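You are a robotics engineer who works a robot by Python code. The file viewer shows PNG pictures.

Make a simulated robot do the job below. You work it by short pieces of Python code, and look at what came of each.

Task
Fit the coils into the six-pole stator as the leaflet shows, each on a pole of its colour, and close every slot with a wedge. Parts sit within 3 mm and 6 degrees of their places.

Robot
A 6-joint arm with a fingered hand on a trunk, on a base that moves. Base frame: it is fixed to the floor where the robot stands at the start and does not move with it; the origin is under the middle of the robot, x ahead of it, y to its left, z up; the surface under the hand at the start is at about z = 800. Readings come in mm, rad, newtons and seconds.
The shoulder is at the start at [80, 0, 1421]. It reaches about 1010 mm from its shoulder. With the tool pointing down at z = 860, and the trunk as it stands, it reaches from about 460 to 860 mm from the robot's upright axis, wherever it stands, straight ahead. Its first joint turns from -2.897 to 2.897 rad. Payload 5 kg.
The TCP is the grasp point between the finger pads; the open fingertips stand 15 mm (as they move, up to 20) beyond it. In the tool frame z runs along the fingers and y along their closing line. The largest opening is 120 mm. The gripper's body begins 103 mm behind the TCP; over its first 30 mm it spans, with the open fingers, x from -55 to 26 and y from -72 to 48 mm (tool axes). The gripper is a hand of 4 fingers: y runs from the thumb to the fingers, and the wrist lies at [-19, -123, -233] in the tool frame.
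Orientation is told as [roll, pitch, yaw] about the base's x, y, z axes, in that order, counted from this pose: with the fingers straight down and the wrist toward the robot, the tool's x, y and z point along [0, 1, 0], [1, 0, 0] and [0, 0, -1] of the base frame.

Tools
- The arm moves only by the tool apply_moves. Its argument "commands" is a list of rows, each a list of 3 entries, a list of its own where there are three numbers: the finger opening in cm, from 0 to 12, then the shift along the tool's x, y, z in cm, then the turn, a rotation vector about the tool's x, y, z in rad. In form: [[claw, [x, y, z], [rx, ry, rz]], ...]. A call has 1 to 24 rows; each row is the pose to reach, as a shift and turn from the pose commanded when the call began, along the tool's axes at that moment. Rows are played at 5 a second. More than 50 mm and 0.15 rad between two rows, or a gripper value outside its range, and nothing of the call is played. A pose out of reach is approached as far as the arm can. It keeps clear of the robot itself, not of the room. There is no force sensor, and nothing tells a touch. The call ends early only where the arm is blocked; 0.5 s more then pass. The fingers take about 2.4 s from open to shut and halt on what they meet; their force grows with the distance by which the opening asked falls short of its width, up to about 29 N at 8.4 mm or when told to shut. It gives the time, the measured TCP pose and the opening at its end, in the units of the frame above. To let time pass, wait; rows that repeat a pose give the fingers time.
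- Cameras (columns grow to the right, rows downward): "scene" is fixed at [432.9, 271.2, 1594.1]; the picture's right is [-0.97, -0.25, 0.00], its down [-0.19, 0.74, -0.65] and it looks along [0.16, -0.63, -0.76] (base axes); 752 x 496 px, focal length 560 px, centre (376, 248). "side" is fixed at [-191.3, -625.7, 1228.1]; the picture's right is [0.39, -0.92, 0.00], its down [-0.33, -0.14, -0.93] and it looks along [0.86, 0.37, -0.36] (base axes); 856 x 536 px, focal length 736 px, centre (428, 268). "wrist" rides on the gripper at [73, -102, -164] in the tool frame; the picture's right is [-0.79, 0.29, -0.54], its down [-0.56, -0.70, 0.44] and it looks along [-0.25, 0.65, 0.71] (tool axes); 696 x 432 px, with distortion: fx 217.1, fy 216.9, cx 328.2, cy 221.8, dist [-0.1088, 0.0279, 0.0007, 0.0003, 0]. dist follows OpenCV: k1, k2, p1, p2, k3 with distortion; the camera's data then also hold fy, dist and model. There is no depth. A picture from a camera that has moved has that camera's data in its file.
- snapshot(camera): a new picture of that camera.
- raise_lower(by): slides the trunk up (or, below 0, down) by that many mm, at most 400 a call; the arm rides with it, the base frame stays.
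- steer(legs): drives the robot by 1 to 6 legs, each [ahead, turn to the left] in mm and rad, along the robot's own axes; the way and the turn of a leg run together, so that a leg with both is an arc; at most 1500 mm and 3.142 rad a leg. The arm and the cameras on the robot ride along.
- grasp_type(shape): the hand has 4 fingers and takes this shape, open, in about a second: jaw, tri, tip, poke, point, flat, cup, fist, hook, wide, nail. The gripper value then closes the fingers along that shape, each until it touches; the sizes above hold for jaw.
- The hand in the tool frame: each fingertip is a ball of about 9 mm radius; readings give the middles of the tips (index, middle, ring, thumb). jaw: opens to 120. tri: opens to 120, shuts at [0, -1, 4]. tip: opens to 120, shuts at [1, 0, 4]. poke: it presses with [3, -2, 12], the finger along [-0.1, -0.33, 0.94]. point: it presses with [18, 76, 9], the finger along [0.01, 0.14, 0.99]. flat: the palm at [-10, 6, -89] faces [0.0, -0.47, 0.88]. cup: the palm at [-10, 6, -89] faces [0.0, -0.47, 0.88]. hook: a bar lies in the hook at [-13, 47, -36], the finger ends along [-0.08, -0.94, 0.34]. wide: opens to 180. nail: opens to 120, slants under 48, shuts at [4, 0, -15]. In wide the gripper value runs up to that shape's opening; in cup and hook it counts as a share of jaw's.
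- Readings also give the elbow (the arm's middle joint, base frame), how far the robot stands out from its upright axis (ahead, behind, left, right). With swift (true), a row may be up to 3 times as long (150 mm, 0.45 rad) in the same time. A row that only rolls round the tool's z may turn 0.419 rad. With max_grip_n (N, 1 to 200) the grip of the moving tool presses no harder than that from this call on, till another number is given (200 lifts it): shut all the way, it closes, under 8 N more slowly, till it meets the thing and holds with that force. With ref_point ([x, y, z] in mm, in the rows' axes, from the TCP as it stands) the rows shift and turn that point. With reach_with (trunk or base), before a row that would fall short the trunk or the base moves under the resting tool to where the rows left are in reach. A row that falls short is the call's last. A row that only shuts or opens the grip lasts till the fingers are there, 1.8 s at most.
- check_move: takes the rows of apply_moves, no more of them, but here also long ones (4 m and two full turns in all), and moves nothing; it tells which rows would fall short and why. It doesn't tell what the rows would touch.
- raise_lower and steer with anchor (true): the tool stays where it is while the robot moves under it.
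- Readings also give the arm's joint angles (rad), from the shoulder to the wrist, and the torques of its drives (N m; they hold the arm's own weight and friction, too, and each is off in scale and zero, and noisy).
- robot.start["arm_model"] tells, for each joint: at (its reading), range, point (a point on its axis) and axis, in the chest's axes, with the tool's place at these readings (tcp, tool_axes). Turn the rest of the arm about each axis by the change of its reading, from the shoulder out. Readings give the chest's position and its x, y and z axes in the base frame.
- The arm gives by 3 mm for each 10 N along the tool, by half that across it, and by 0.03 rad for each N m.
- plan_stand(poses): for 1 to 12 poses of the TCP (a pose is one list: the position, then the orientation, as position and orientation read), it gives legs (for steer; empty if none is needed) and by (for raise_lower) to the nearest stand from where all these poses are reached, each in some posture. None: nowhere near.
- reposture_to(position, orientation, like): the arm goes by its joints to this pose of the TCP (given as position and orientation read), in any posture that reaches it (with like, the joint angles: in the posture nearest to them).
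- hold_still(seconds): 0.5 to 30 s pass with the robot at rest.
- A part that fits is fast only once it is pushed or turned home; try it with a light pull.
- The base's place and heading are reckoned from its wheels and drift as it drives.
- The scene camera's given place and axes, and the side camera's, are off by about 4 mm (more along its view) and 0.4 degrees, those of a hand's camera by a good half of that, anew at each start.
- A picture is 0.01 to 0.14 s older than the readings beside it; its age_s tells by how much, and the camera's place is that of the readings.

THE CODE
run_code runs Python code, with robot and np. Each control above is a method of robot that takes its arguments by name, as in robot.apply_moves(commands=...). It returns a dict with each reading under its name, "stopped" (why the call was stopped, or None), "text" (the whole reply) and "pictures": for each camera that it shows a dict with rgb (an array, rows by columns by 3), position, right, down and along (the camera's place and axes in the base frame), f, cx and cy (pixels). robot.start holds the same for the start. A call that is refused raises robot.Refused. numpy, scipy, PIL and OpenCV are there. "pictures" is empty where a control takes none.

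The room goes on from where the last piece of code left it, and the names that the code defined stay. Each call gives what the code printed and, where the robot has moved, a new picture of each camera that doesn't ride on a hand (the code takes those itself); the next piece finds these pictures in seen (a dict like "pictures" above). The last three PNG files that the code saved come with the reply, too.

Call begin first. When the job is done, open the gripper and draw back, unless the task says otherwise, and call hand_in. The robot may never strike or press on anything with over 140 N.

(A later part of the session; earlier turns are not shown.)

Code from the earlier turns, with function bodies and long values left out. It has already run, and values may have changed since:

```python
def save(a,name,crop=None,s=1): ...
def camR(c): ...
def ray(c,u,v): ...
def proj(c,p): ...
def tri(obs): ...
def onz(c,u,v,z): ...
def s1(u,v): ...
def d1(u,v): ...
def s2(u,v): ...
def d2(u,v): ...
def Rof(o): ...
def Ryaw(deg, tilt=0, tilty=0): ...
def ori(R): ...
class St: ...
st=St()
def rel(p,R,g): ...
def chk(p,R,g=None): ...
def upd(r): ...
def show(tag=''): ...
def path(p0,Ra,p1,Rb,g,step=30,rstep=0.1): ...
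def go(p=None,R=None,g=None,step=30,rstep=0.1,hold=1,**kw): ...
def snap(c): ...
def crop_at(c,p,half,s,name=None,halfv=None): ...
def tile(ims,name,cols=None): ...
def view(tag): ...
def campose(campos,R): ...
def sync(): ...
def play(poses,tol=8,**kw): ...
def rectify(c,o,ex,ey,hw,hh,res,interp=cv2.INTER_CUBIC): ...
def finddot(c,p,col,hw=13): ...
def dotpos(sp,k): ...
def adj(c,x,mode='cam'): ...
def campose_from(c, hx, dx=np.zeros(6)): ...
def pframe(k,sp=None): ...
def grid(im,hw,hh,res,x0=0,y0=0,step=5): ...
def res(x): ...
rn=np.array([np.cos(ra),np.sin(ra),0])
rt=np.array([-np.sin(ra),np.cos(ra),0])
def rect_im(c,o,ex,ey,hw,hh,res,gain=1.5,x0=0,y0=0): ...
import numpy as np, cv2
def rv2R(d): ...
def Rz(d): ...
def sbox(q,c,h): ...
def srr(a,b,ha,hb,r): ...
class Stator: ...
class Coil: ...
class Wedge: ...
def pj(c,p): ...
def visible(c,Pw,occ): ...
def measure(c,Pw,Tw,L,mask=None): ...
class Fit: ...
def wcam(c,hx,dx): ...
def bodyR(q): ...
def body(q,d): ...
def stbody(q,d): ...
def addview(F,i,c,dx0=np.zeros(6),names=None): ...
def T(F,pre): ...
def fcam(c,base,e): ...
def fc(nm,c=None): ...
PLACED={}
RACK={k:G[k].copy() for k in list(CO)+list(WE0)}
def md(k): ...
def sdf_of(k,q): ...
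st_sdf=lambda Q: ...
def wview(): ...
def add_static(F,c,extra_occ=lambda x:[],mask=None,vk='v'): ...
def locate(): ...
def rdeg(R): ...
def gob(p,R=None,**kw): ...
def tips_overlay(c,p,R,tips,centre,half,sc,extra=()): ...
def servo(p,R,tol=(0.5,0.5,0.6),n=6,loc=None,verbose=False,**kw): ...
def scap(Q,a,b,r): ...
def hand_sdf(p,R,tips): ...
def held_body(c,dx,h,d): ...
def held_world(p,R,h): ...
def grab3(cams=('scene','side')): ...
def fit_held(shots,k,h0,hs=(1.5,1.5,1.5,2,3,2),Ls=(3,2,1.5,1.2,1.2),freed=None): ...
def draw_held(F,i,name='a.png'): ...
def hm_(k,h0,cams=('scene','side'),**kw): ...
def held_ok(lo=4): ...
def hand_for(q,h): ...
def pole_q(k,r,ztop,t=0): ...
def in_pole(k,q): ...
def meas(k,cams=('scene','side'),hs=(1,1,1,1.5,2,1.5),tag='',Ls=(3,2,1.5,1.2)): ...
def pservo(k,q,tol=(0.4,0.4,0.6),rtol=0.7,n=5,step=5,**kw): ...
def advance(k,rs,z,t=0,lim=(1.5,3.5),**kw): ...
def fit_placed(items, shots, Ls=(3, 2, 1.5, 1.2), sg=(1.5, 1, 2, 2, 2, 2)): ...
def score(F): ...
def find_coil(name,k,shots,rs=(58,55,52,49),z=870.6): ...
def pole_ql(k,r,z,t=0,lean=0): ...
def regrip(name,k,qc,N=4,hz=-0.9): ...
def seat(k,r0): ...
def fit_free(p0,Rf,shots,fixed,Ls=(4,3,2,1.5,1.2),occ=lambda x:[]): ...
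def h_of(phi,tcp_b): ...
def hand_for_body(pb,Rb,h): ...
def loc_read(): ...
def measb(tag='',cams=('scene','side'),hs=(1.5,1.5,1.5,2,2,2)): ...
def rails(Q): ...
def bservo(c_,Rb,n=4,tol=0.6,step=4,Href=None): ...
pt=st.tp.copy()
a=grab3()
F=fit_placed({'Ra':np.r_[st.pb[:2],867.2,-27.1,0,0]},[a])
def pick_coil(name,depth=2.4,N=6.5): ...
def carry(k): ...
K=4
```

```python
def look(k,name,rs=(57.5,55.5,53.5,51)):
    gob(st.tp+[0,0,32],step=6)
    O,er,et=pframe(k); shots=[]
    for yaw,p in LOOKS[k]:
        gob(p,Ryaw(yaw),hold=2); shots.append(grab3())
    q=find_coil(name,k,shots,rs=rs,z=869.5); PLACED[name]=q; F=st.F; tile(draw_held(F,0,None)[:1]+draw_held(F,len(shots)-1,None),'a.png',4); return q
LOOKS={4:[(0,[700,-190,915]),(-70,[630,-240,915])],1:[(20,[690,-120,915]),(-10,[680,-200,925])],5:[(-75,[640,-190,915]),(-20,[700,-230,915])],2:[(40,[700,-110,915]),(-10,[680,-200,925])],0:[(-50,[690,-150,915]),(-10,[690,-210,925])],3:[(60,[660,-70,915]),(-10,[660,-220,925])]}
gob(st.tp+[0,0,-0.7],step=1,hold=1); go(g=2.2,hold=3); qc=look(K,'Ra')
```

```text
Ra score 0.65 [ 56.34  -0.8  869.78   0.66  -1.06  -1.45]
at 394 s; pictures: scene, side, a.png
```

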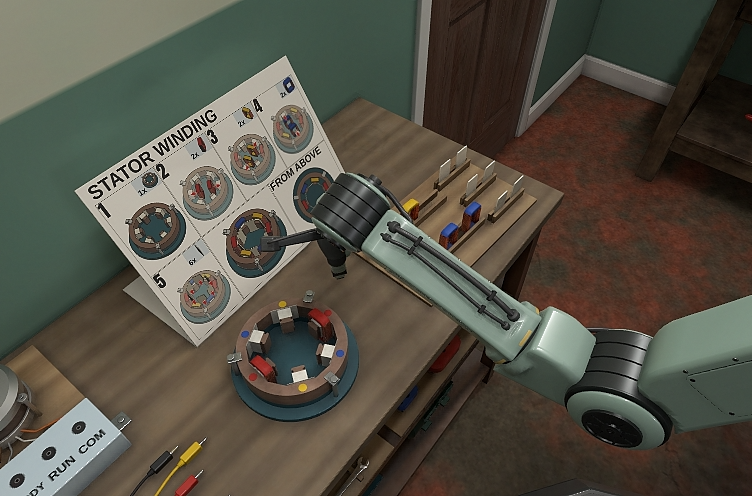

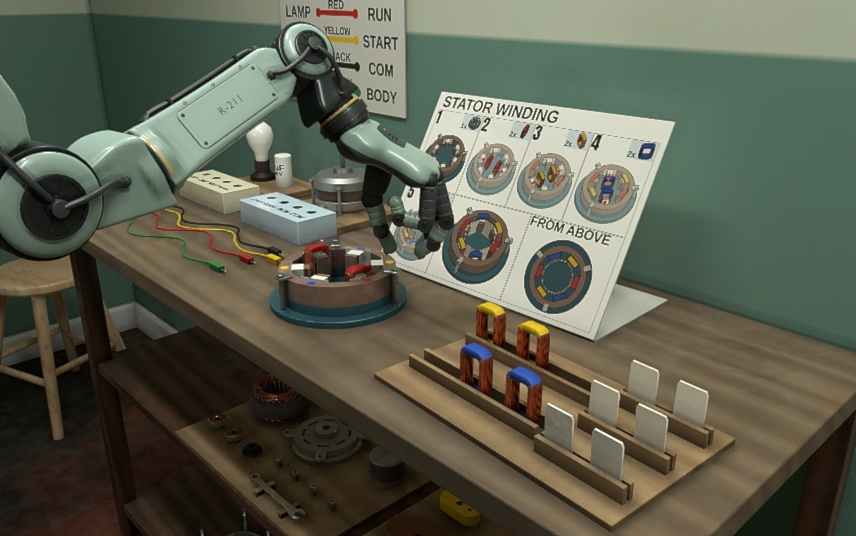

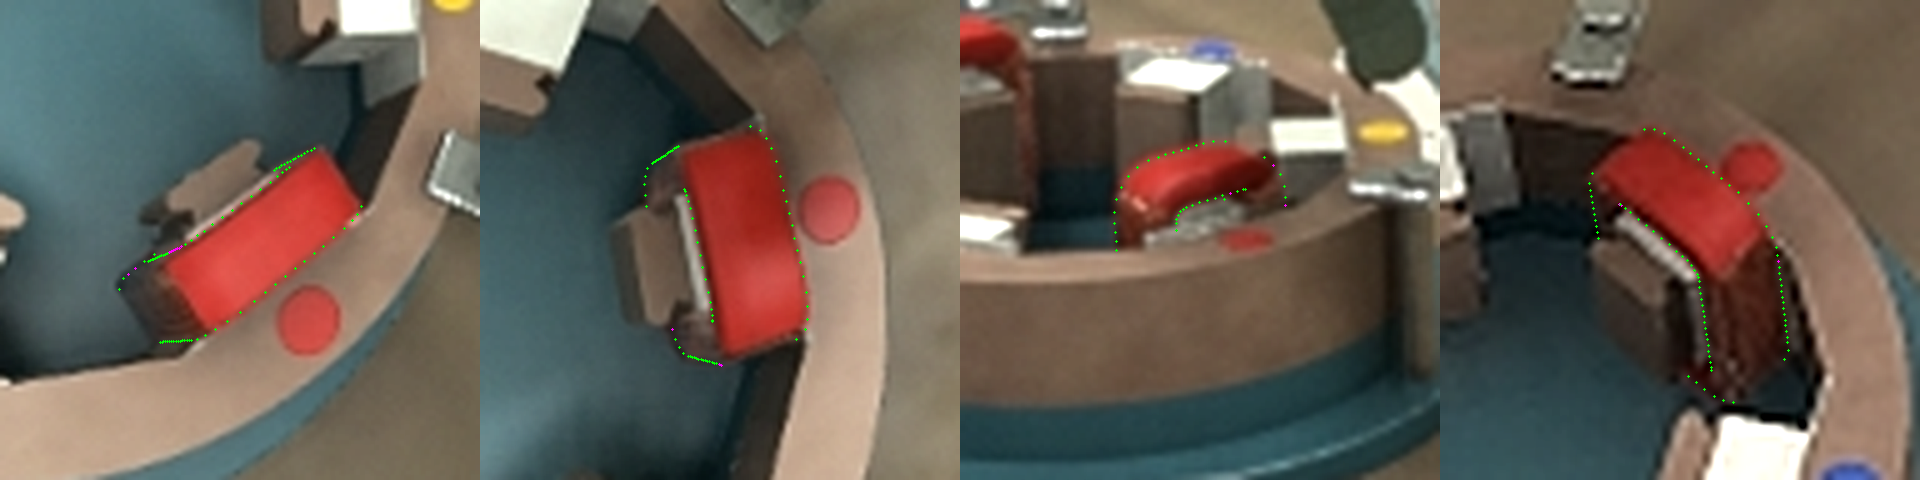

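```python
def seat(k,r0,rend=57.3):
    Href=st.H.copy(); Href[3:]=[Href[3],2.0,0]; Href[2]=min(Href[2],-0.6)
    Href[3]=np.clip(Href[3],-1,1)
    rs=[(r0,871.2,0)]+[(r,871.2,-1.5) for r in np.arange(r0+1.5,55.5,2.0)]+[(55.8,871.0,-2),(56.6,870.8,-2),(rend,870.5,-2),(rend,869.2,-2)]
    for r,z,l in rs:
        p,R=hand_for(pole_ql(k,r,z,0,l),Href); gob(p,R,step=1.5,rstep=0.015,hold=2); meas(k,tag='%.1f'%r,hs=(.7,.7,.7,1,1.5,1))
        st.b=st.b+np.clip(st.lp-p,-1,1)*0.4
    go(g=2.2,hold=3); meas(k,tag='open')
gob([650,-170,915],Ryaw(20)); regrip('Ra',K,qc); seat(K,min(56.2,in_pole(K,qc)[0])); qc=look(K,'Ra')
```

```text
servo 1 err(tool) [-0.6  -0.46 -0.27] [ 0.04 -0.15 -0.13] bias [-0.96  0.41 -0.67]
servo 4 err(tool) [0.64 0.28 0.32] [ 0.04 -0.17 -0.17] bias [-0.7   0.08  0.01]
shut pole r,t,z,yaw,lean,roll [ 56.94  -0.26 869.84  -0.91  -0.56   0.29] h [-1.83 -1.34 -0.43 -0.74  0.68  0.41] [(31, 0.12), (46, 0.28), (21, 0.14)]
56.2 pole r,t,z,yaw,lean,roll [ 56.86   0.12 870.23  -0.58   0.53   1.38] h [-2.01 -1.63 -0.72 -1.14  1.52  1.51] [(30, 0.08), (48, 0.43), (23, 0.07)]
55.8 pole r,t,z,yaw,lean,roll [ 55.86   0.41 870.53  -1.06  -1.22   0.8 ] h [-2.13 -1.55 -0.53 -1.56  1.25  0.75] [(34, 0.1), (48, 0.33), (23, 0.16)]
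56.6 pole r,t,z,yaw,lean,roll [ 56.55  -0.   869.98  -0.94  -1.35   0.54] h [-2.24 -1.76 -0.68 -1.43  1.4   0.57] [(31, 0.07), (47, 0.2), (24, 0.15)]
57.3 pole r,t,z,yaw,lean,roll [ 57.61  -0.05 870.13  -0.25  -2.18   1.04] h [-1.99 -1.6  -0.72 -0.9   2.24  1.  ] [(30, 0.08), (42, 0.3), (23, 0.24)]
57.3 pole r,t,z,yaw,lean,roll [ 57.55   0.12 870.24   0.69  -3.35   1.78] h [-1.94 -1.55 -0.34  0.02  3.38  1.88] [(30, 0.14), (35, 0.36), (24, 0.13)]
open pole r,t,z,yaw,lean,roll [ 56.97   0.77 869.53  -0.96  -3.06   2.6 ] h [-1.36 -2.51 -0.01 -1.5   3.1   2.62] [(31, 0.07), (74, 0.21), (26, 0.26)]
Ra score 0.66 [ 57.18   0.19 869.64  -1.31  -0.14  -0.01]
at 420 s; pictures: scene, side, a.png
```

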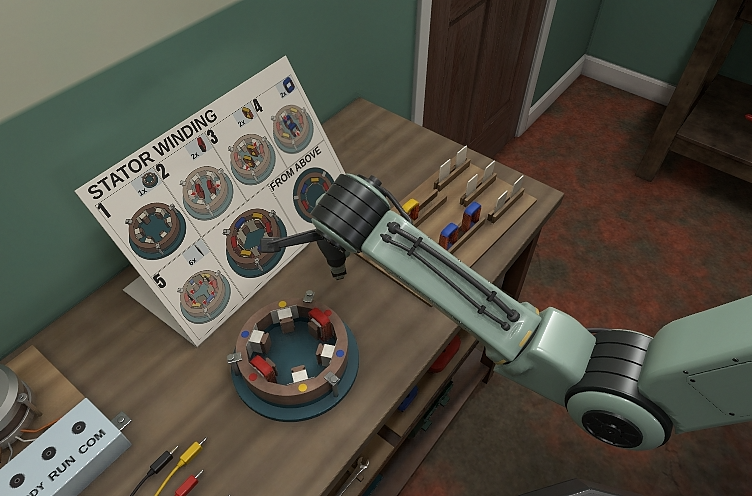

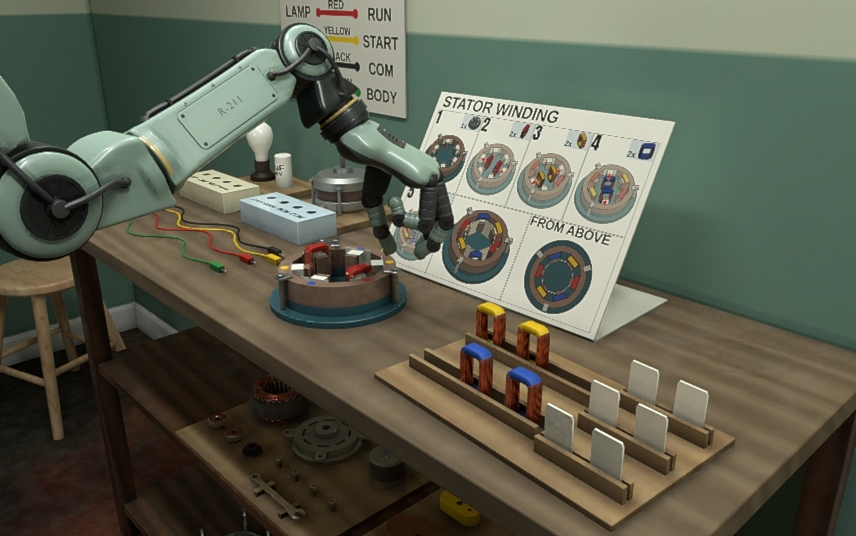

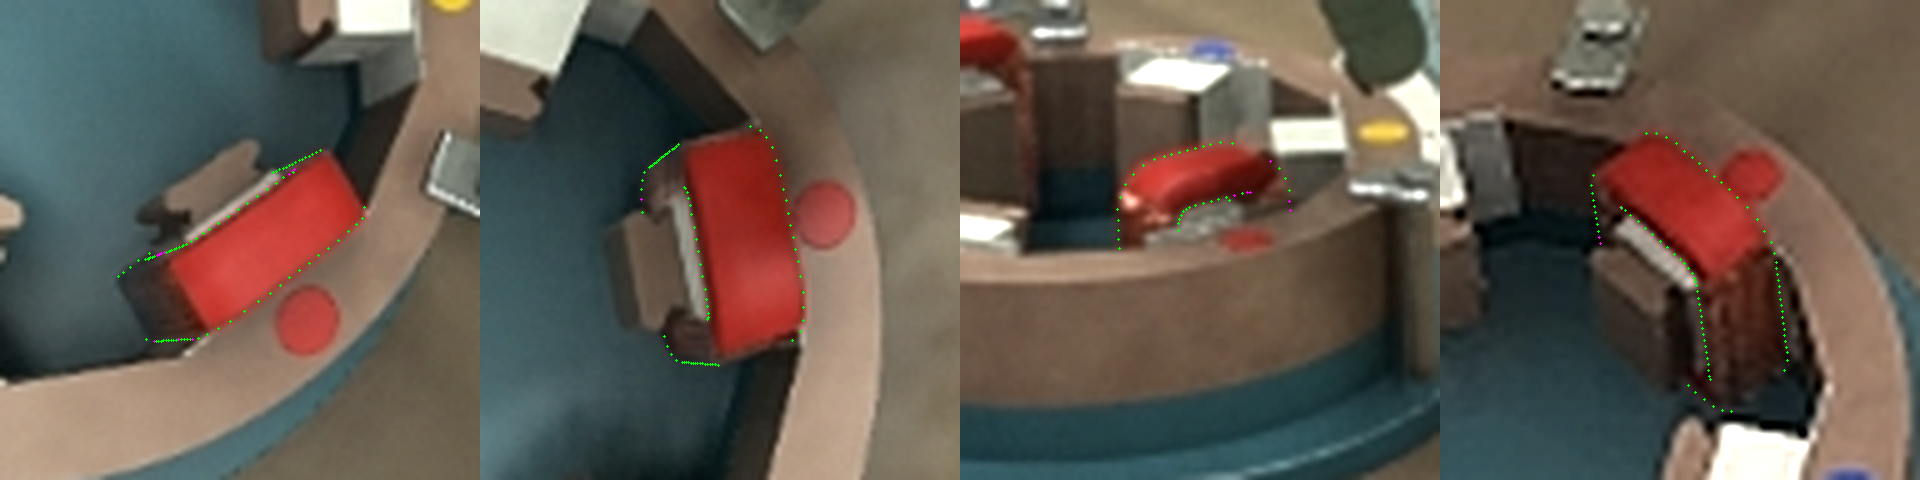

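```python
import io,contextlib
def quiet(f,*a,last=1,**kw):
    b=io.StringIO()
    try:
        with contextlib.redirect_stdout(b): r=f(*a,**kw)
    except Exception as e:
        print(b.getvalue()[-2500:]); raise
    print('\n'.join(b.getvalue().strip().split('\n')[-last:])); return r
K=5; quiet(pick_coil,'Ya',last=4); quiet(carry,K); ok=quiet(pservo,K,pole_q(K,26,874.2),n=6,last=2); print(ok); draw_held(st.F,0);
```

```text
t 429.3 open 11.7 h [-2.27  0.14  3.67  2.35 -0.71  0.61] world [ 588.39 -372.54  867.94  -24.97   -0.97    0.7 ] [(46, 0.11), (55, 0.24), (68, 0.22)]
t 431.2 open 11.7 h [-2.47  0.35  3.64  2.11 -1.36  0.07] world [ 588.3  -371.28  873.34  -25.23   -1.62    0.14] [(52, 0.11), (65, 0.15), (81, 0.24)]
t 433.3 open 11.7 h [-2.47  0.45  3.71  2.68 -0.91  0.22] world [ 588.54 -371.74  873.64  -24.64   -1.16    0.29] [(52, 0.12), (69, 0.14), (81, 0.16)]
t 436.7 open 11.7 h [-2.44  0.77  3.71  0.4   0.37 -1.81] world [ 588.58 -370.56  940.99  -26.93    0.15   -1.73] [(73, 0.13), (90, 0.12), (106, 0.21)]
 pole r,t,z,yaw,lean,roll [ 11.61  -0.06 889.48  -0.96   0.42   0.07] h [-2.29  0.21  4.02  0.19  1.16 -0.47] [(70, 0.2), (46, 0.23), (74, 0.24)]
 pole r,t,z,yaw,lean,roll [ 25.09   0.66 873.72  -0.58   0.03   0.11] h [-2.    0.08  2.94  1.06  0.59 -0.55] [(70, 0.12), (47, 0.2), (27, 0.19)]
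 pole r,t,z,yaw,lean,roll [ 26.3    0.27 873.88  -0.51   0.13   0.09] h [-1.79 -0.13  2.64  0.61  0.73 -0.51] [(70, 0.13), (51, 0.14), (25, 0.16)]
True
at 450 s; pictures: scene, side, a.png
```

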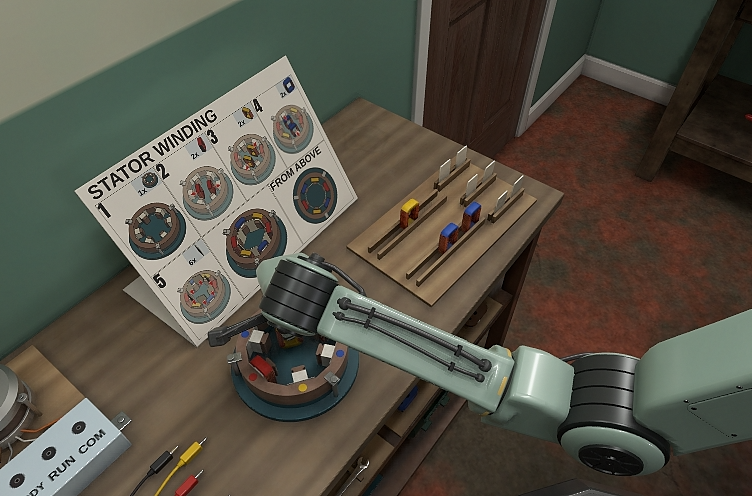

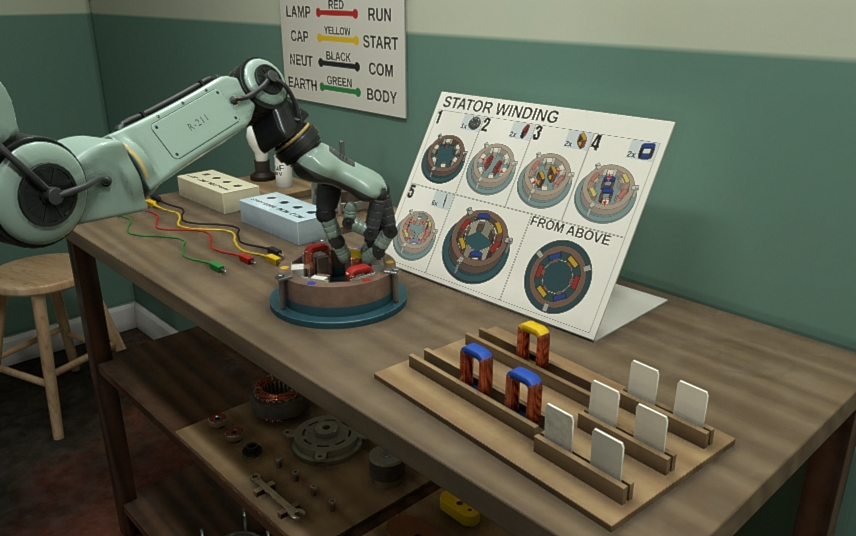

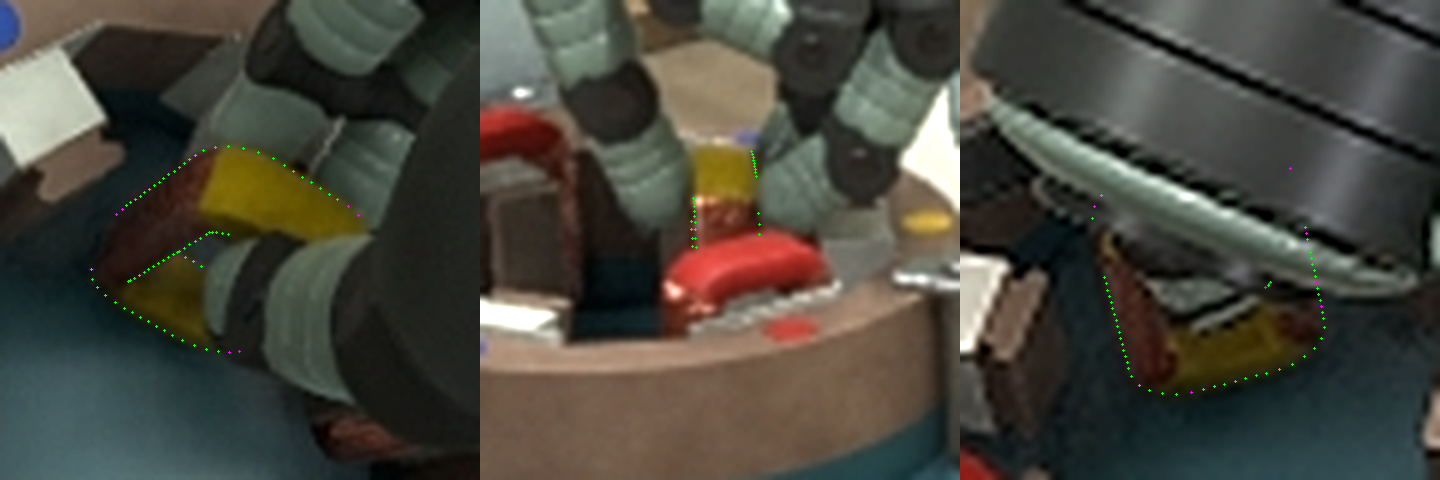

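```python
def arm_mask(c):
    m=np.zeros(c['rgb'].shape[:2],np.uint8); p,R=st.m,st.mR; wr_=p+R@[-19,-123,-233]; el=np.array(st.r['elbow'])
    segs=[(wr_,el,52,60),(wr_,p+R@[-15,-40,-125],52,45),(p+R@[73,-102,-164],p+R@[40,-85,-200],20,12)]
    for a,b,ra_,rb_ in segs:
        for f in np.linspace(0,1,25):
            q=a+(b-a)*f; z=(c['Rc']@(q-c['position']))[2]
            if z>50: u,v=pj(c,q[None])[0]; cv2.circle(m,(int(u),int(v)),int(c['f']*(ra_+(rb_-ra_)*f)/z*1.05),1,-1)
    return m>0
def grab3(cams=('scene','side')):
    d=dict(w=wview(),**{n:fc(n) for n in cams})
    for n in cams: d[n]['mask']=arm_mask(d[n])
    return d
_measure=measure
def measure(c,Pw,Tw,L,mask=None): return _measure(c,Pw,Tw,L,c.get('mask') if mask is None else mask)
st.H[:3]=[-2.3,0.4,3.6]; meas(K,hs=(.6,.6,.5,1.5,2,1.5))
ok=advance(K,[30,33,36,40,44,47,50,52.5,55,56],874.9,hs=(.6,.6,.4,1.5,2,1.5)); draw_held(st.F,0); print(st.r['fingertips'])
```

```text
pole r,t,z,yaw,lean,roll [ 26.15   0.46 874.17  -0.56   0.12   0.31] h [-1.95  0.06  2.95  0.56  0.71 -0.73] [(71, 0.14), (12, 0.06), (26, 0.17)]
r30 pole r,t,z,yaw,lean,roll [ 30.19   0.76 874.81  -0.19  -0.1   -0.19] h [-1.82 -0.16  2.65  0.45  0.78 -0.65] [(66, 0.11), (15, 0.17), (25, 0.17)]
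r33 pole r,t,z,yaw,lean,roll [ 33.22  -0.74 874.55   0.78   0.44  -0.6 ] h [-1.61  0.06  2.51  1.41  1.33 -0.22] [(61, 0.14), (16, 0.13), (25, 0.13)]
r36 pole r,t,z,yaw,lean,roll [ 35.94  -0.05 874.73   0.95   0.42  -0.7 ] h [-1.54  0.1   2.45  1.56  1.32 -0.13] [(67, 0.12), (21, 0.15), (25, 0.26)]
r40 pole r,t,z,yaw,lean,roll [ 40.02   0.77 874.26   0.02   0.77   0.27] h [-1.75  0.3   2.68  0.66  1.56 -1.07] [(57, 0.1), (21, 0.14), (26, 0.23)]
r44 pole r,t,z,yaw,lean,roll [ 44.15   0.58 874.18   0.33   0.55   0.41] h [-1.84  0.52  2.57  0.94  1.34 -1.27] [(66, 0.13), (24, 0.09), (31, 0.18)]
r47 pole r,t,z,yaw,lean,roll [ 46.86  -0.1  875.28   0.9    0.56   0.16] h [-1.78  0.49  2.56  1.5   1.46 -0.99] [(68, 0.07), (33, 0.13), (30, 0.24)]
r50 pole r,t,z,yaw,lean,roll [ 51.02   0.35 874.64   1.57   0.91   0.01] h [-1.83  0.19  2.88  2.18  1.83 -0.82] [(65, 0.16), (32, 0.21), (25, 0.17)]
r52.5 pole r,t,z,yaw,lean,roll [ 53.36  -0.7  874.84   2.71   1.54  -1.05] h [-1.74 -0.4   3.18  3.29  2.39  0.28] [(55, 0.46), (29, 0.2), (26, 0.32)]
r55 pole r,t,z,yaw,lean,roll [ 55.65  -0.09 875.01   1.93   3.16  -1.33] h [-1.81  0.58  3.23  2.46  4.03  0.59] [(56, 0.22), (29, 0.14), (26, 0.25)]
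r56 pole r,t,z,yaw,lean,roll [ 55.41   0.28 875.16   2.33   2.87  -0.67] h [-1.89  0.98  3.38  2.89  3.76 -0.06] [(49, 0.16), (31, 0.16), (28, 0.29)]
[[11.3, 13.1, 4.3], [-12.1, 13.5, 4.9], [-33.3, -4.7, -77.9], [0.2, -16.1, 2.5]]
at 459 s; pictures: scene, side, a.png
```

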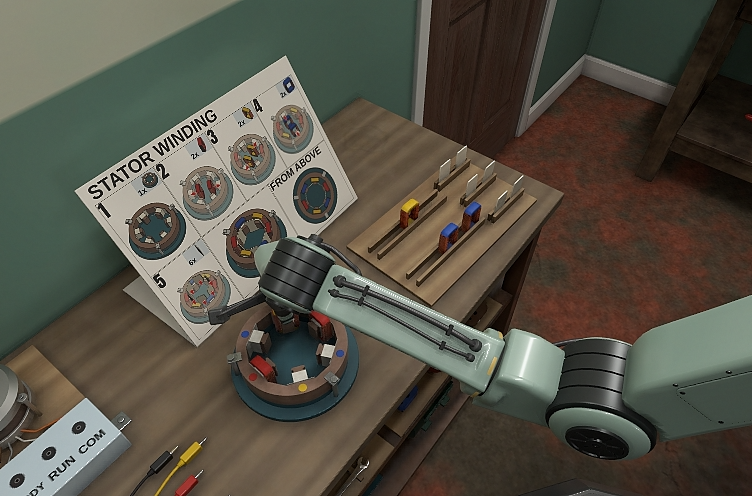

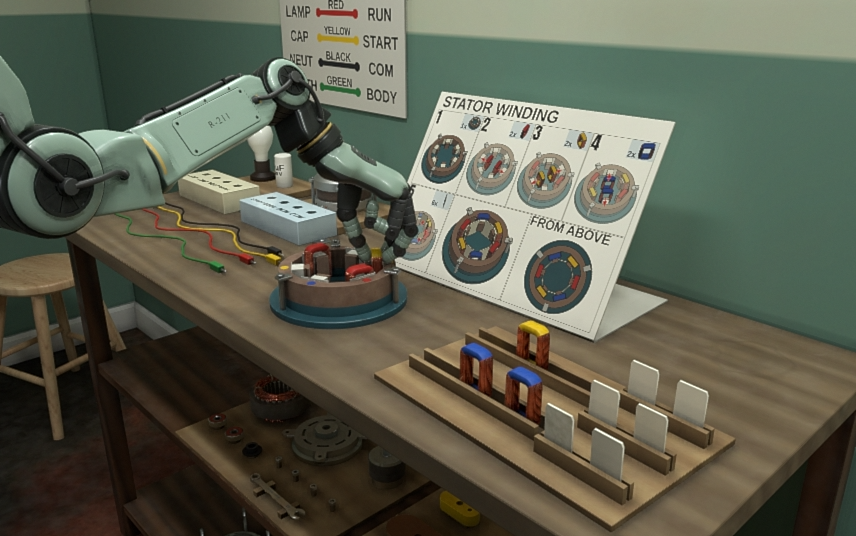

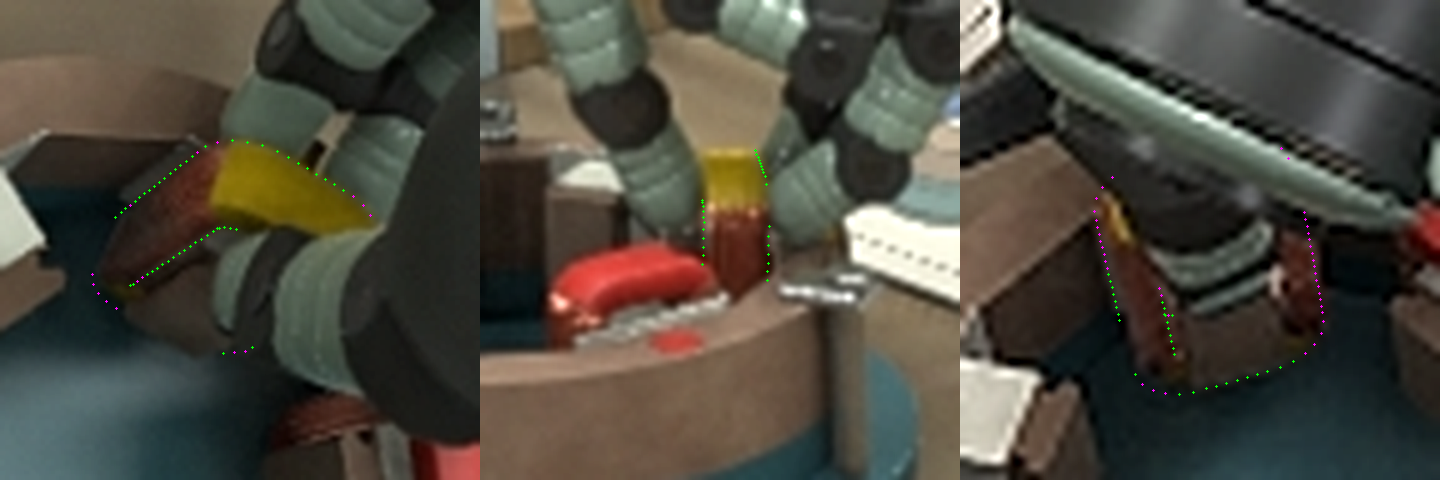

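```python
def finish(k,name):
    gob(st.tp+[0,0,-0.7],step=1,hold=1); go(g=2.2,hold=3); q=look(k,name)
    for i in range(2):
        d=in_pole(k,q)
        if d[0]-d[4]*0.5>56.8 and abs(d[3])<2.5: break
        if d[0]<47 or abs(d[4])>4: print('odd'); break
        quiet(regrip,name,k,q); quiet(seat,k,min(56.2,d[0]),last=3); q=look(k,name)
    return q
qc=finish(K,'Ya')
```

```text
Ya score 0.55 [ 54.22   0.01 869.05   0.67  -0.03   0.92]
shut pole r,t,z,yaw,lean,roll [ 53.88   0.63 869.05   0.99  -0.4    1.58] h [-1.64 -0.13 -1.64  1.08 -0.21 -1.66] [(39, 0.15), (30, 0.19), (20, 0.22)]
57.3 pole r,t,z,yaw,lean,roll [ 57.67   0.4  869.65   1.31  -1.2    0.13] h [-1.64 -0.4  -2.24  2.25  2.94  0.11] [(54, 0.14), (0, None), (23, 0.2)]
57.3 pole r,t,z,yaw,lean,roll [ 57.67  -0.22 869.26   1.87  -1.25  -0.34] h [-1.4  -0.25 -2.11  2.79  2.87  0.62] [(52, 0.12), (0, None), (22, 0.26)]
open pole r,t,z,yaw,lean,roll [ 58.17   0.05 868.42  -1.34  -3.8    2.34] h [-0.99  0.23 -3.31 -0.39  0.3  -2.17] [(41, 0.15), (0, None), (43, 0.27)]
Ya score 0.55 [ 57.67   0.91 869.21  -0.04  -0.38   1.25]
at 486 s; pictures: scene, side, a.png
```

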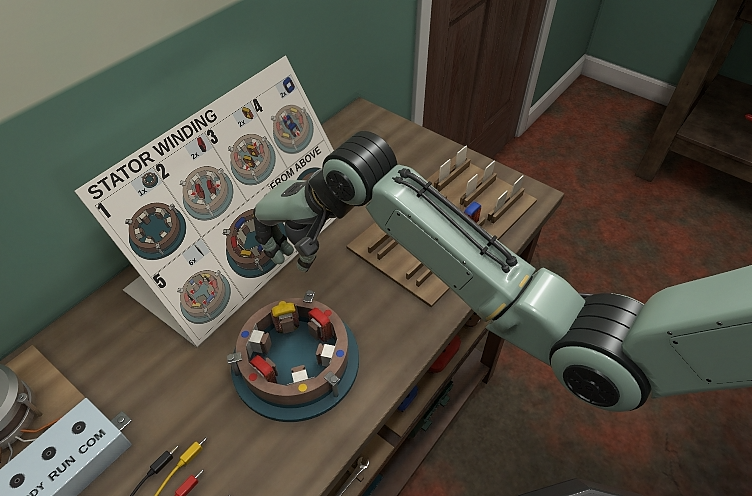

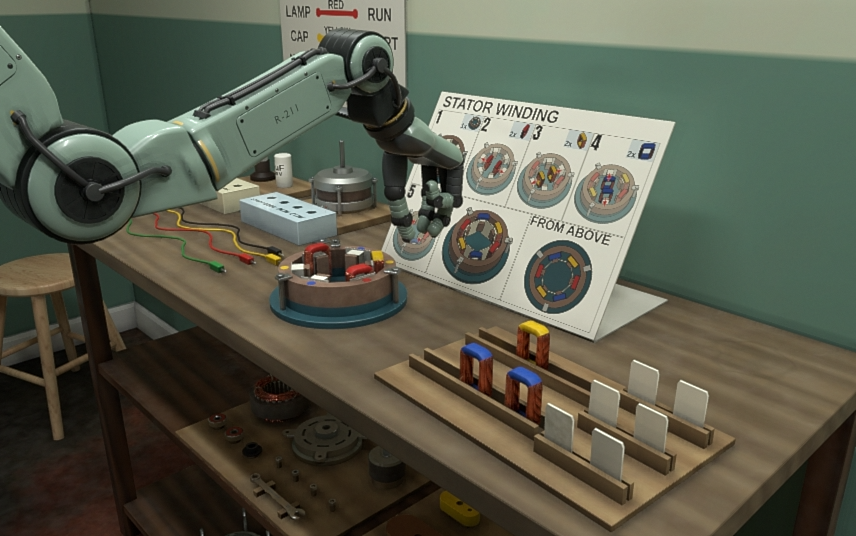

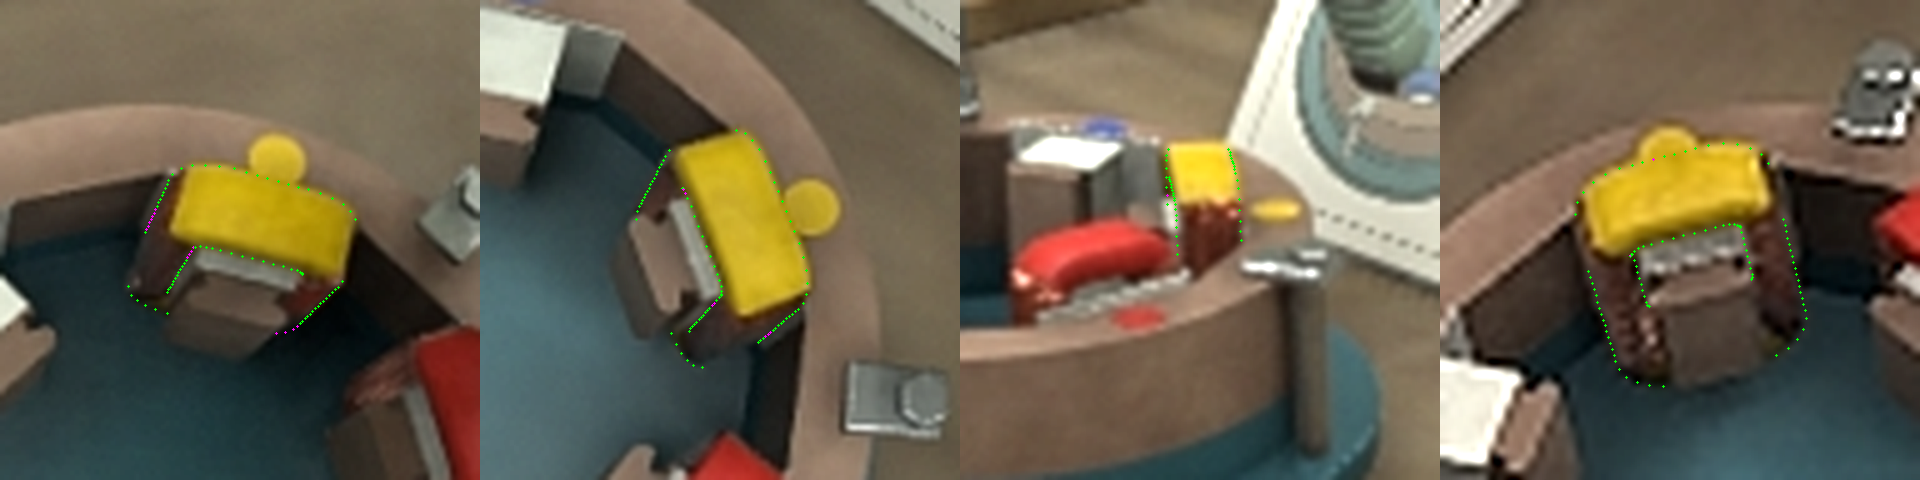

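```python
K=2; quiet(pick_coil,'Yb',depth=2.0,last=4); quiet(carry,K); ok=quiet(pservo,K,pole_q(K,26,874.2),n=6,last=2,hs=(.6,.6,.4,1.5,2,1.5)); print(ok)
if ok: ok=advance(K,[30,33,36,40,44,47,50,52.5,55,56],874.8,hs=(.6,.6,.4,1,1.2,1))
draw_held(st.F,0);
```

```text
t 495.7 open 8.7 h [-2.9  -0.62  3.54  1.69 -1.08  1.26] world [ 556.45 -435.26  868.34  -25.77   -0.98    1.2 ] [(45, 0.12), (54, 0.25), (67, 0.15)]
t 497.6 open 8.9 h [-2.47 -0.6   2.85  2.26 -1.62  0.47] world [ 555.45 -434.91  874.19  -25.08   -1.54    0.43] [(54, 0.13), (68, 0.2), (88, 0.17)]
t 499.7 open 8.9 h [-2.36 -0.68  2.68  1.6  -1.36  0.65] world [ 556.48 -434.77  876.15  -25.74   -1.29    0.63] [(55, 0.1), (70, 0.15), (89, 0.22)]
t 502.9 open 9.1 h [-2.25 -0.11  2.6   0.47 -0.38  0.14] world [ 556.55 -434.8   940.64  -26.84   -0.27    0.1 ] [(72, 0.15), (90, 0.13), (106, 0.26)]
 pole r,t,z,yaw,lean,roll [ 13.37  -0.11 890.34   1.6    1.3    0.12] h [-2.11  0.01  2.24  0.33 -0.15 -1.37] [(70, 0.1), (13, 0.08), (69, 0.23)]
pole r,t,z,yaw,lean,roll [ 25.5    1.35 875.11   0.51  -1.57   1.8 ] h [-1.86 -0.11  2.22  0.78  1.74  0.48] [(63, 0.15), (1, 0.23), (41, 0.41)]
 pole r,t,z,yaw,lean,roll [ 25.95   0.4  873.82   0.25   0.16   0.66] h [-1.7  -0.38  2.    1.02  1.68  0.94] [(62, 0.14), (0, None), (35, 0.2)]
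True
r30 pole r,t,z,yaw,lean,roll [ 29.91   0.25 875.     0.19  -0.16   0.04] h [-1.54 -0.3   1.79  1.47  1.82  0.7 ] [(57, 0.12), (0, None), (42, 0.24)]
r33 pole r,t,z,yaw,lean,roll [ 33.65  -0.09 875.05  -1.57   0.45  -1.49] h [-1.52 -0.42  1.63 -0.29  1.21 -0.85] [(57, 0.12), (0, None), (31, 0.23)]
r36 pole r,t,z,yaw,lean,roll [ 36.4   -0.29 874.78  -1.06   0.44  -1.7 ] h [-1.62 -0.34  1.88  0.22  1.24 -1.05] [(57, 0.18), (0, None), (28, 0.22)]
r40 pole r,t,z,yaw,lean,roll [ 40.03   0.14 874.48  -0.71   0.73  -0.69] h [-1.61 -0.38  1.79  0.56  0.99 -0.04] [(56, 0.11), (0, None), (31, 0.28)]
r44 pole r,t,z,yaw,lean,roll [ 43.58   0.07 874.84  -0.17   0.58  -0.41] h [-1.54 -0.51  1.73  1.11  1.13  0.24] [(49, 0.11), (0, None), (33, 0.38)]
r47 pole r,t,z,yaw,lean,roll [ 47.31   0.12 874.2    0.16   1.3   -1.01] h [-1.66 -0.33  1.74  1.43  0.38 -0.35] [(46, 0.09), (0, None), (29, 0.42)]
r50 pole r,t,z,yaw,lean,roll [ 50.35   0.59 875.24  -0.52   0.59  -0.36] h [-1.71 -0.28  1.85  0.75  1.07  0.29] [(45, 0.09), (0, None), (25, 0.16)]
r52.5 pole r,t,z,yaw,lean,roll [ 52.05  -0.27 874.07  -0.29   0.04  -0.47] h [-1.75 -0.26  1.87  0.97  1.62  0.19] [(42, 0.07), (0, None), (20, 0.21)]
r55 pole r,t,z,yaw,lean,roll [ 54.57  -0.44 874.77  -0.09   0.23  -0.45] h [-1.7  -0.3   1.86  1.16  1.44  0.2 ] [(40, 0.06), (0, None), (21, 0.18)]
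r56 pole r,t,z,yaw,lean,roll [ 56.75   0.1  874.     0.13   2.32  -1.07] h [-1.75 -0.46  1.76  1.36 -0.6  -0.4 ] [(37, 0.06), (0, None), (22, 0.32)]
at 525 s; pictures: scene, side, a.png
```

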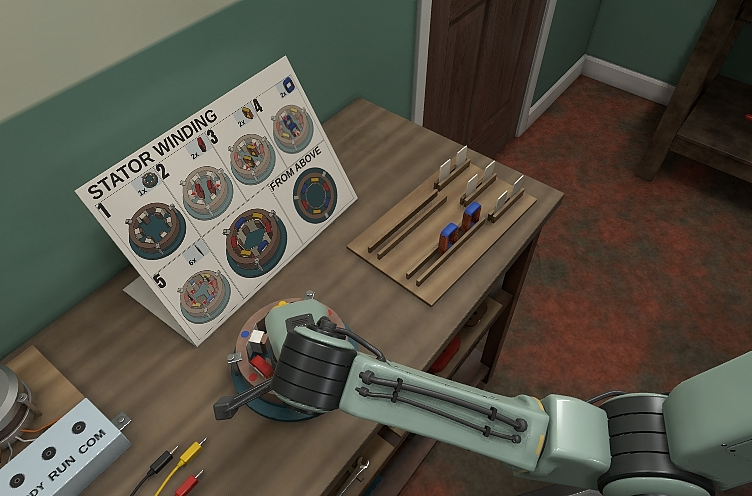

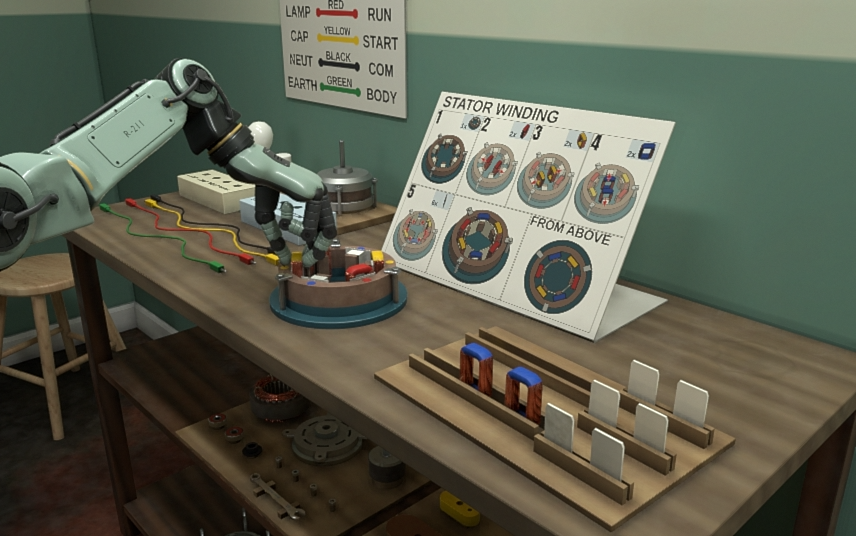

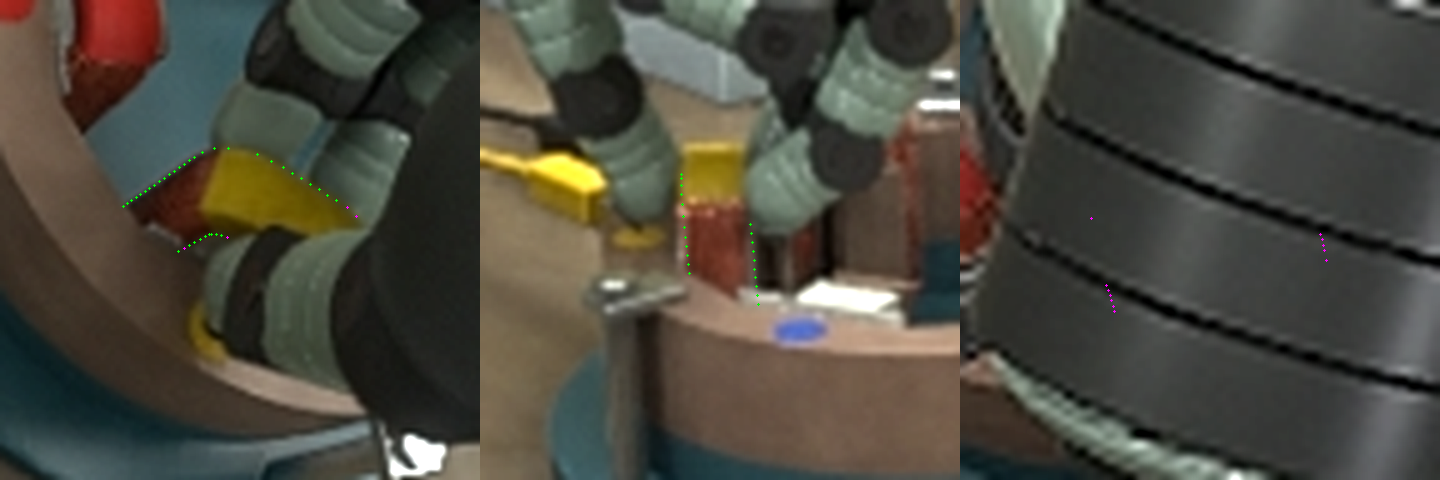

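```python
gob(st.tp+[0,0,-1.0],step=1,hold=1); qc=finish(K,'Yb')
```

```text
Yb score 0.61 [ 56.96   1.23 869.52   0.07  -1.52   2.35]
at 536 s; pictures: scene, side, a.png
```

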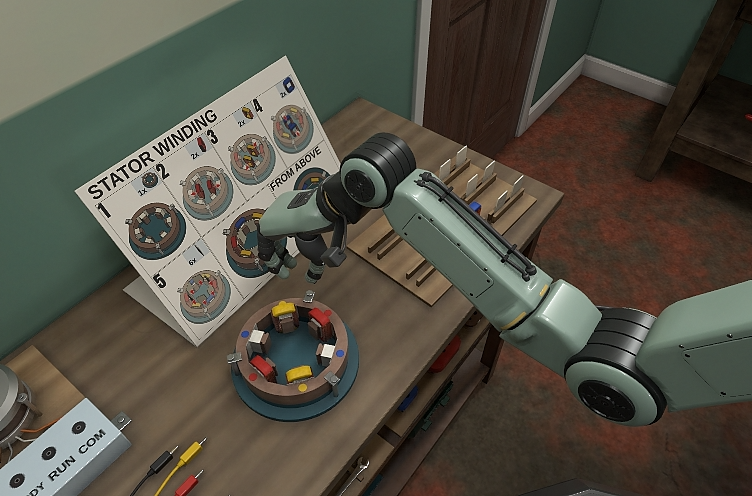

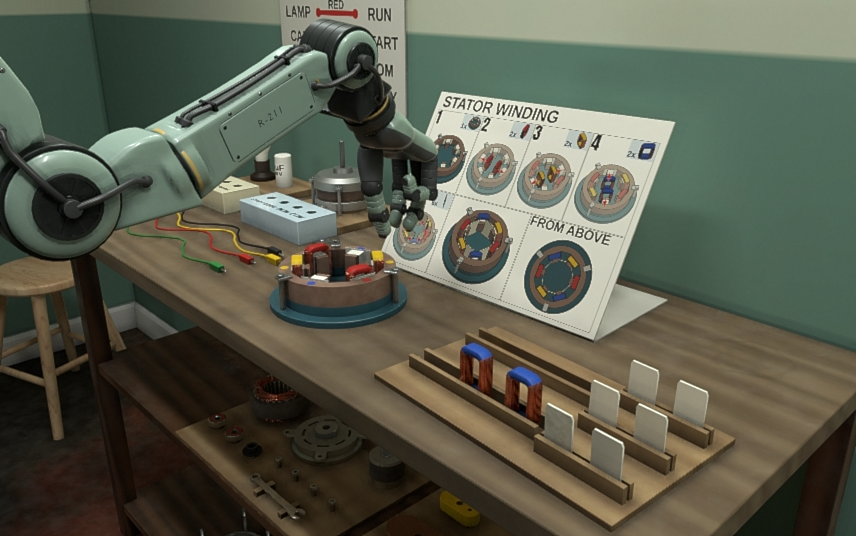

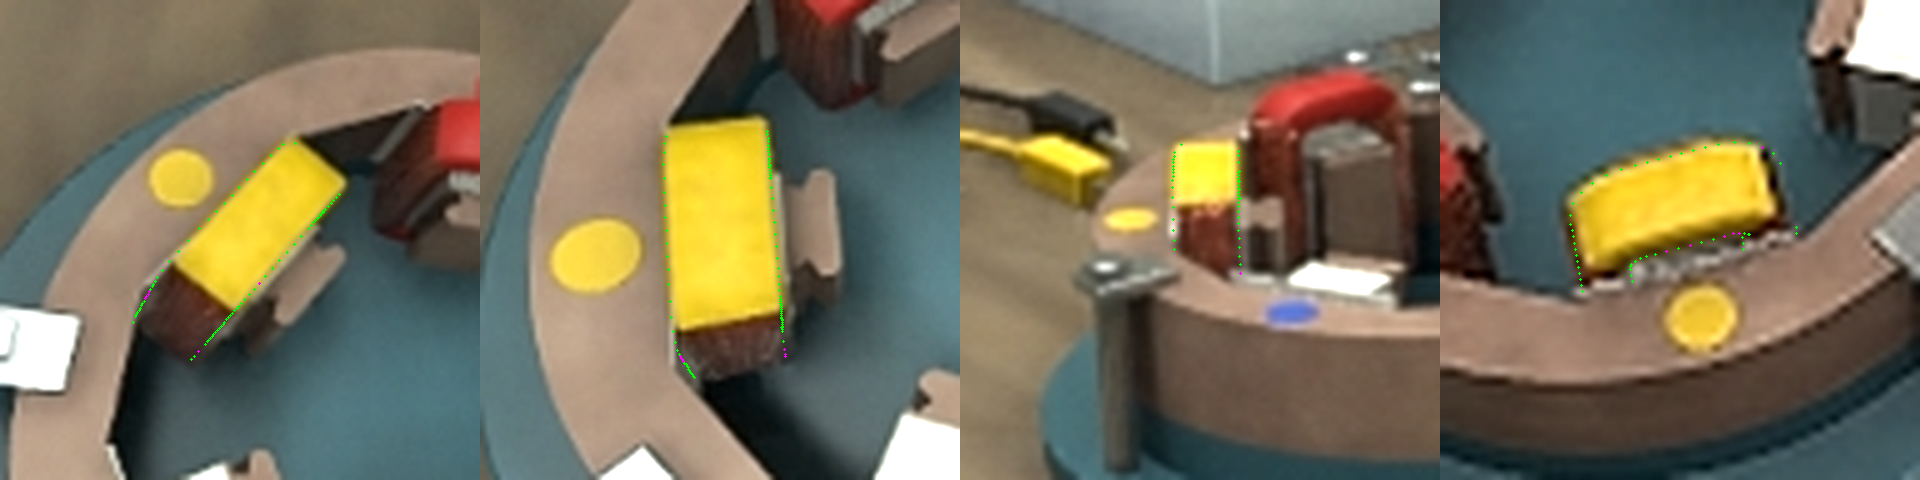

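```python
PLACED['Yb']=pole_q(2,57.2,869.5,0.4)
K=0; quiet(pick_coil,'Ba',depth=1.8,last=4); quiet(carry,K); ok=quiet(pservo,K,pole_q(K,26,874.0),n=6,last=2,hs=(.6,.6,.4,1.5,2,1.5)); print(ok)
if ok: ok=advance(K,[30,33,36,40,44,47,50,52.5,55,56],874.6,hs=(.6,.6,.4,1,1.2,1))
draw_held(st.F,0);
```

```text
t 547.1 open 11.0 h [-1.26 -0.5   2.73 -2.09 -0.07  0.08] world [ 477.47 -393.99  868.07  -29.22    0.11    0.02] [(48, 0.1), (50, 0.18), (69, 0.17)]
t 549.0 open 11.0 h [-1.15 -0.4   2.55 -2.11 -0.19  0.08] world [ 477.18 -394.38  873.78  -29.23   -0.02    0.03] [(52, 0.11), (65, 0.2), (81, 0.19)]
t 551.1 open 10.0 h [-0.76 -1.17  1.87  0.52  1.31  2.08] world [ 478.4  -394.23  872.65  -26.63    1.49    2.04] [(50, 0.09), (64, 0.33), (80, 0.22)]
t 554.3 open 10.0 h [-1.39 -0.71  2.45 -1.34  1.24  1.24] world [ 477.13 -394.73  939.31  -28.51    1.43    1.21] [(73, 0.1), (88, 0.15), (107, 0.26)]
 pole r,t,z,yaw,lean,roll [ 12.44  -0.14 888.41  -0.75   0.11   0.3 ] h [-1.69 -0.62  2.84 -1.72  1.56  1.58] [(67, 0.13), (62, 0.16), (84, 0.28)]
 pole r,t,z,yaw,lean,roll [ 26.87  -0.01 875.39  -0.21  -0.02   0.32] h [-1.94 -0.74  2.72 -2.7   0.63  0.63] [(70, 0.13), (64, 0.16), (69, 0.22)]
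 pole r,t,z,yaw,lean,roll [ 25.91  -0.36 873.56   0.17  -0.08   0.26] h [-2.09 -0.59  2.79 -2.24  0.53  0.66] [(70, 0.1), (64, 0.13), (64, 0.16)]
True
r30 pole r,t,z,yaw,lean,roll [ 29.82   0.23 873.83  -0.58  -0.19  -0.02] h [-1.96 -0.81  2.57 -2.7   0.4   0.74] [(71, 0.11), (63, 0.14), (66, 0.27)]
r33 pole r,t,z,yaw,lean,roll [ 32.45   0.68 874.51  -0.14  -0.21  -0.13] h [-2.11 -0.71  2.79 -2.25  0.36  0.75] [(71, 0.13), (63, 0.12), (65, 0.22)]
r36 pole r,t,z,yaw,lean,roll [ 36.95   0.14 874.74   0.15  -0.06  -0.4 ] h [-1.84 -0.85  2.62 -1.95  0.55  0.99] [(63, 0.17), (65, 0.1), (54, 0.17)]
r40 pole r,t,z,yaw,lean,roll [ 40.41  -0.19 873.4    0.01  -0.07  -0.  ] h [-1.81 -0.74  2.52 -2.11  0.53  0.61] [(56, 0.09), (68, 0.14), (54, 0.23)]
r44 pole r,t,z,yaw,lean,roll [ 44.79  -0.59 872.98   1.12   0.95   0.  ] h [-1.44 -0.75  2.23 -1.    1.51  0.63] [(59, 0.18), (66, 0.14), (53, 0.22)]
r47 pole r,t,z,yaw,lean,roll [ 48.51   0.01 873.88   0.68   0.91  -0.4 ] h [-1.4  -0.81  2.09 -1.42  1.48  1.02] [(63, 0.11), (55, 0.11), (55, 0.22)]
r50 pole r,t,z,yaw,lean,roll [ 50.38  -0.68 874.18   0.91   0.84  -0.91] h [-1.51 -0.76  2.02 -1.21  1.41  1.52] [(62, 0.1), (69, 0.19), (55, 0.23)]
r52.5 pole r,t,z,yaw,lean,roll [ 53.07  -1.1  874.78   1.91   1.8   -1.81] h [-1.37 -1.    2.13 -0.23  2.33  2.46] [(67, 0.17), (63, 0.19), (54, 0.19)]
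r55 pole r,t,z,yaw,lean,roll [ 55.99  -0.4  872.95   2.62   1.36  -0.96] h [-1.35 -1.18  1.88  0.53  1.89  1.64] [(59, 0.12), (62, 0.15), (53, 0.18)]
r56 pole r,t,z,yaw,lean,roll [ 57.05  -0.17 873.85   2.26   0.87  -0.78] h [-1.38 -1.06  1.73  0.14  1.41  1.53] [(58, 0.1), (63, 0.19), (55, 0.2)]
at 576 s; pictures: scene, side, a.png
```

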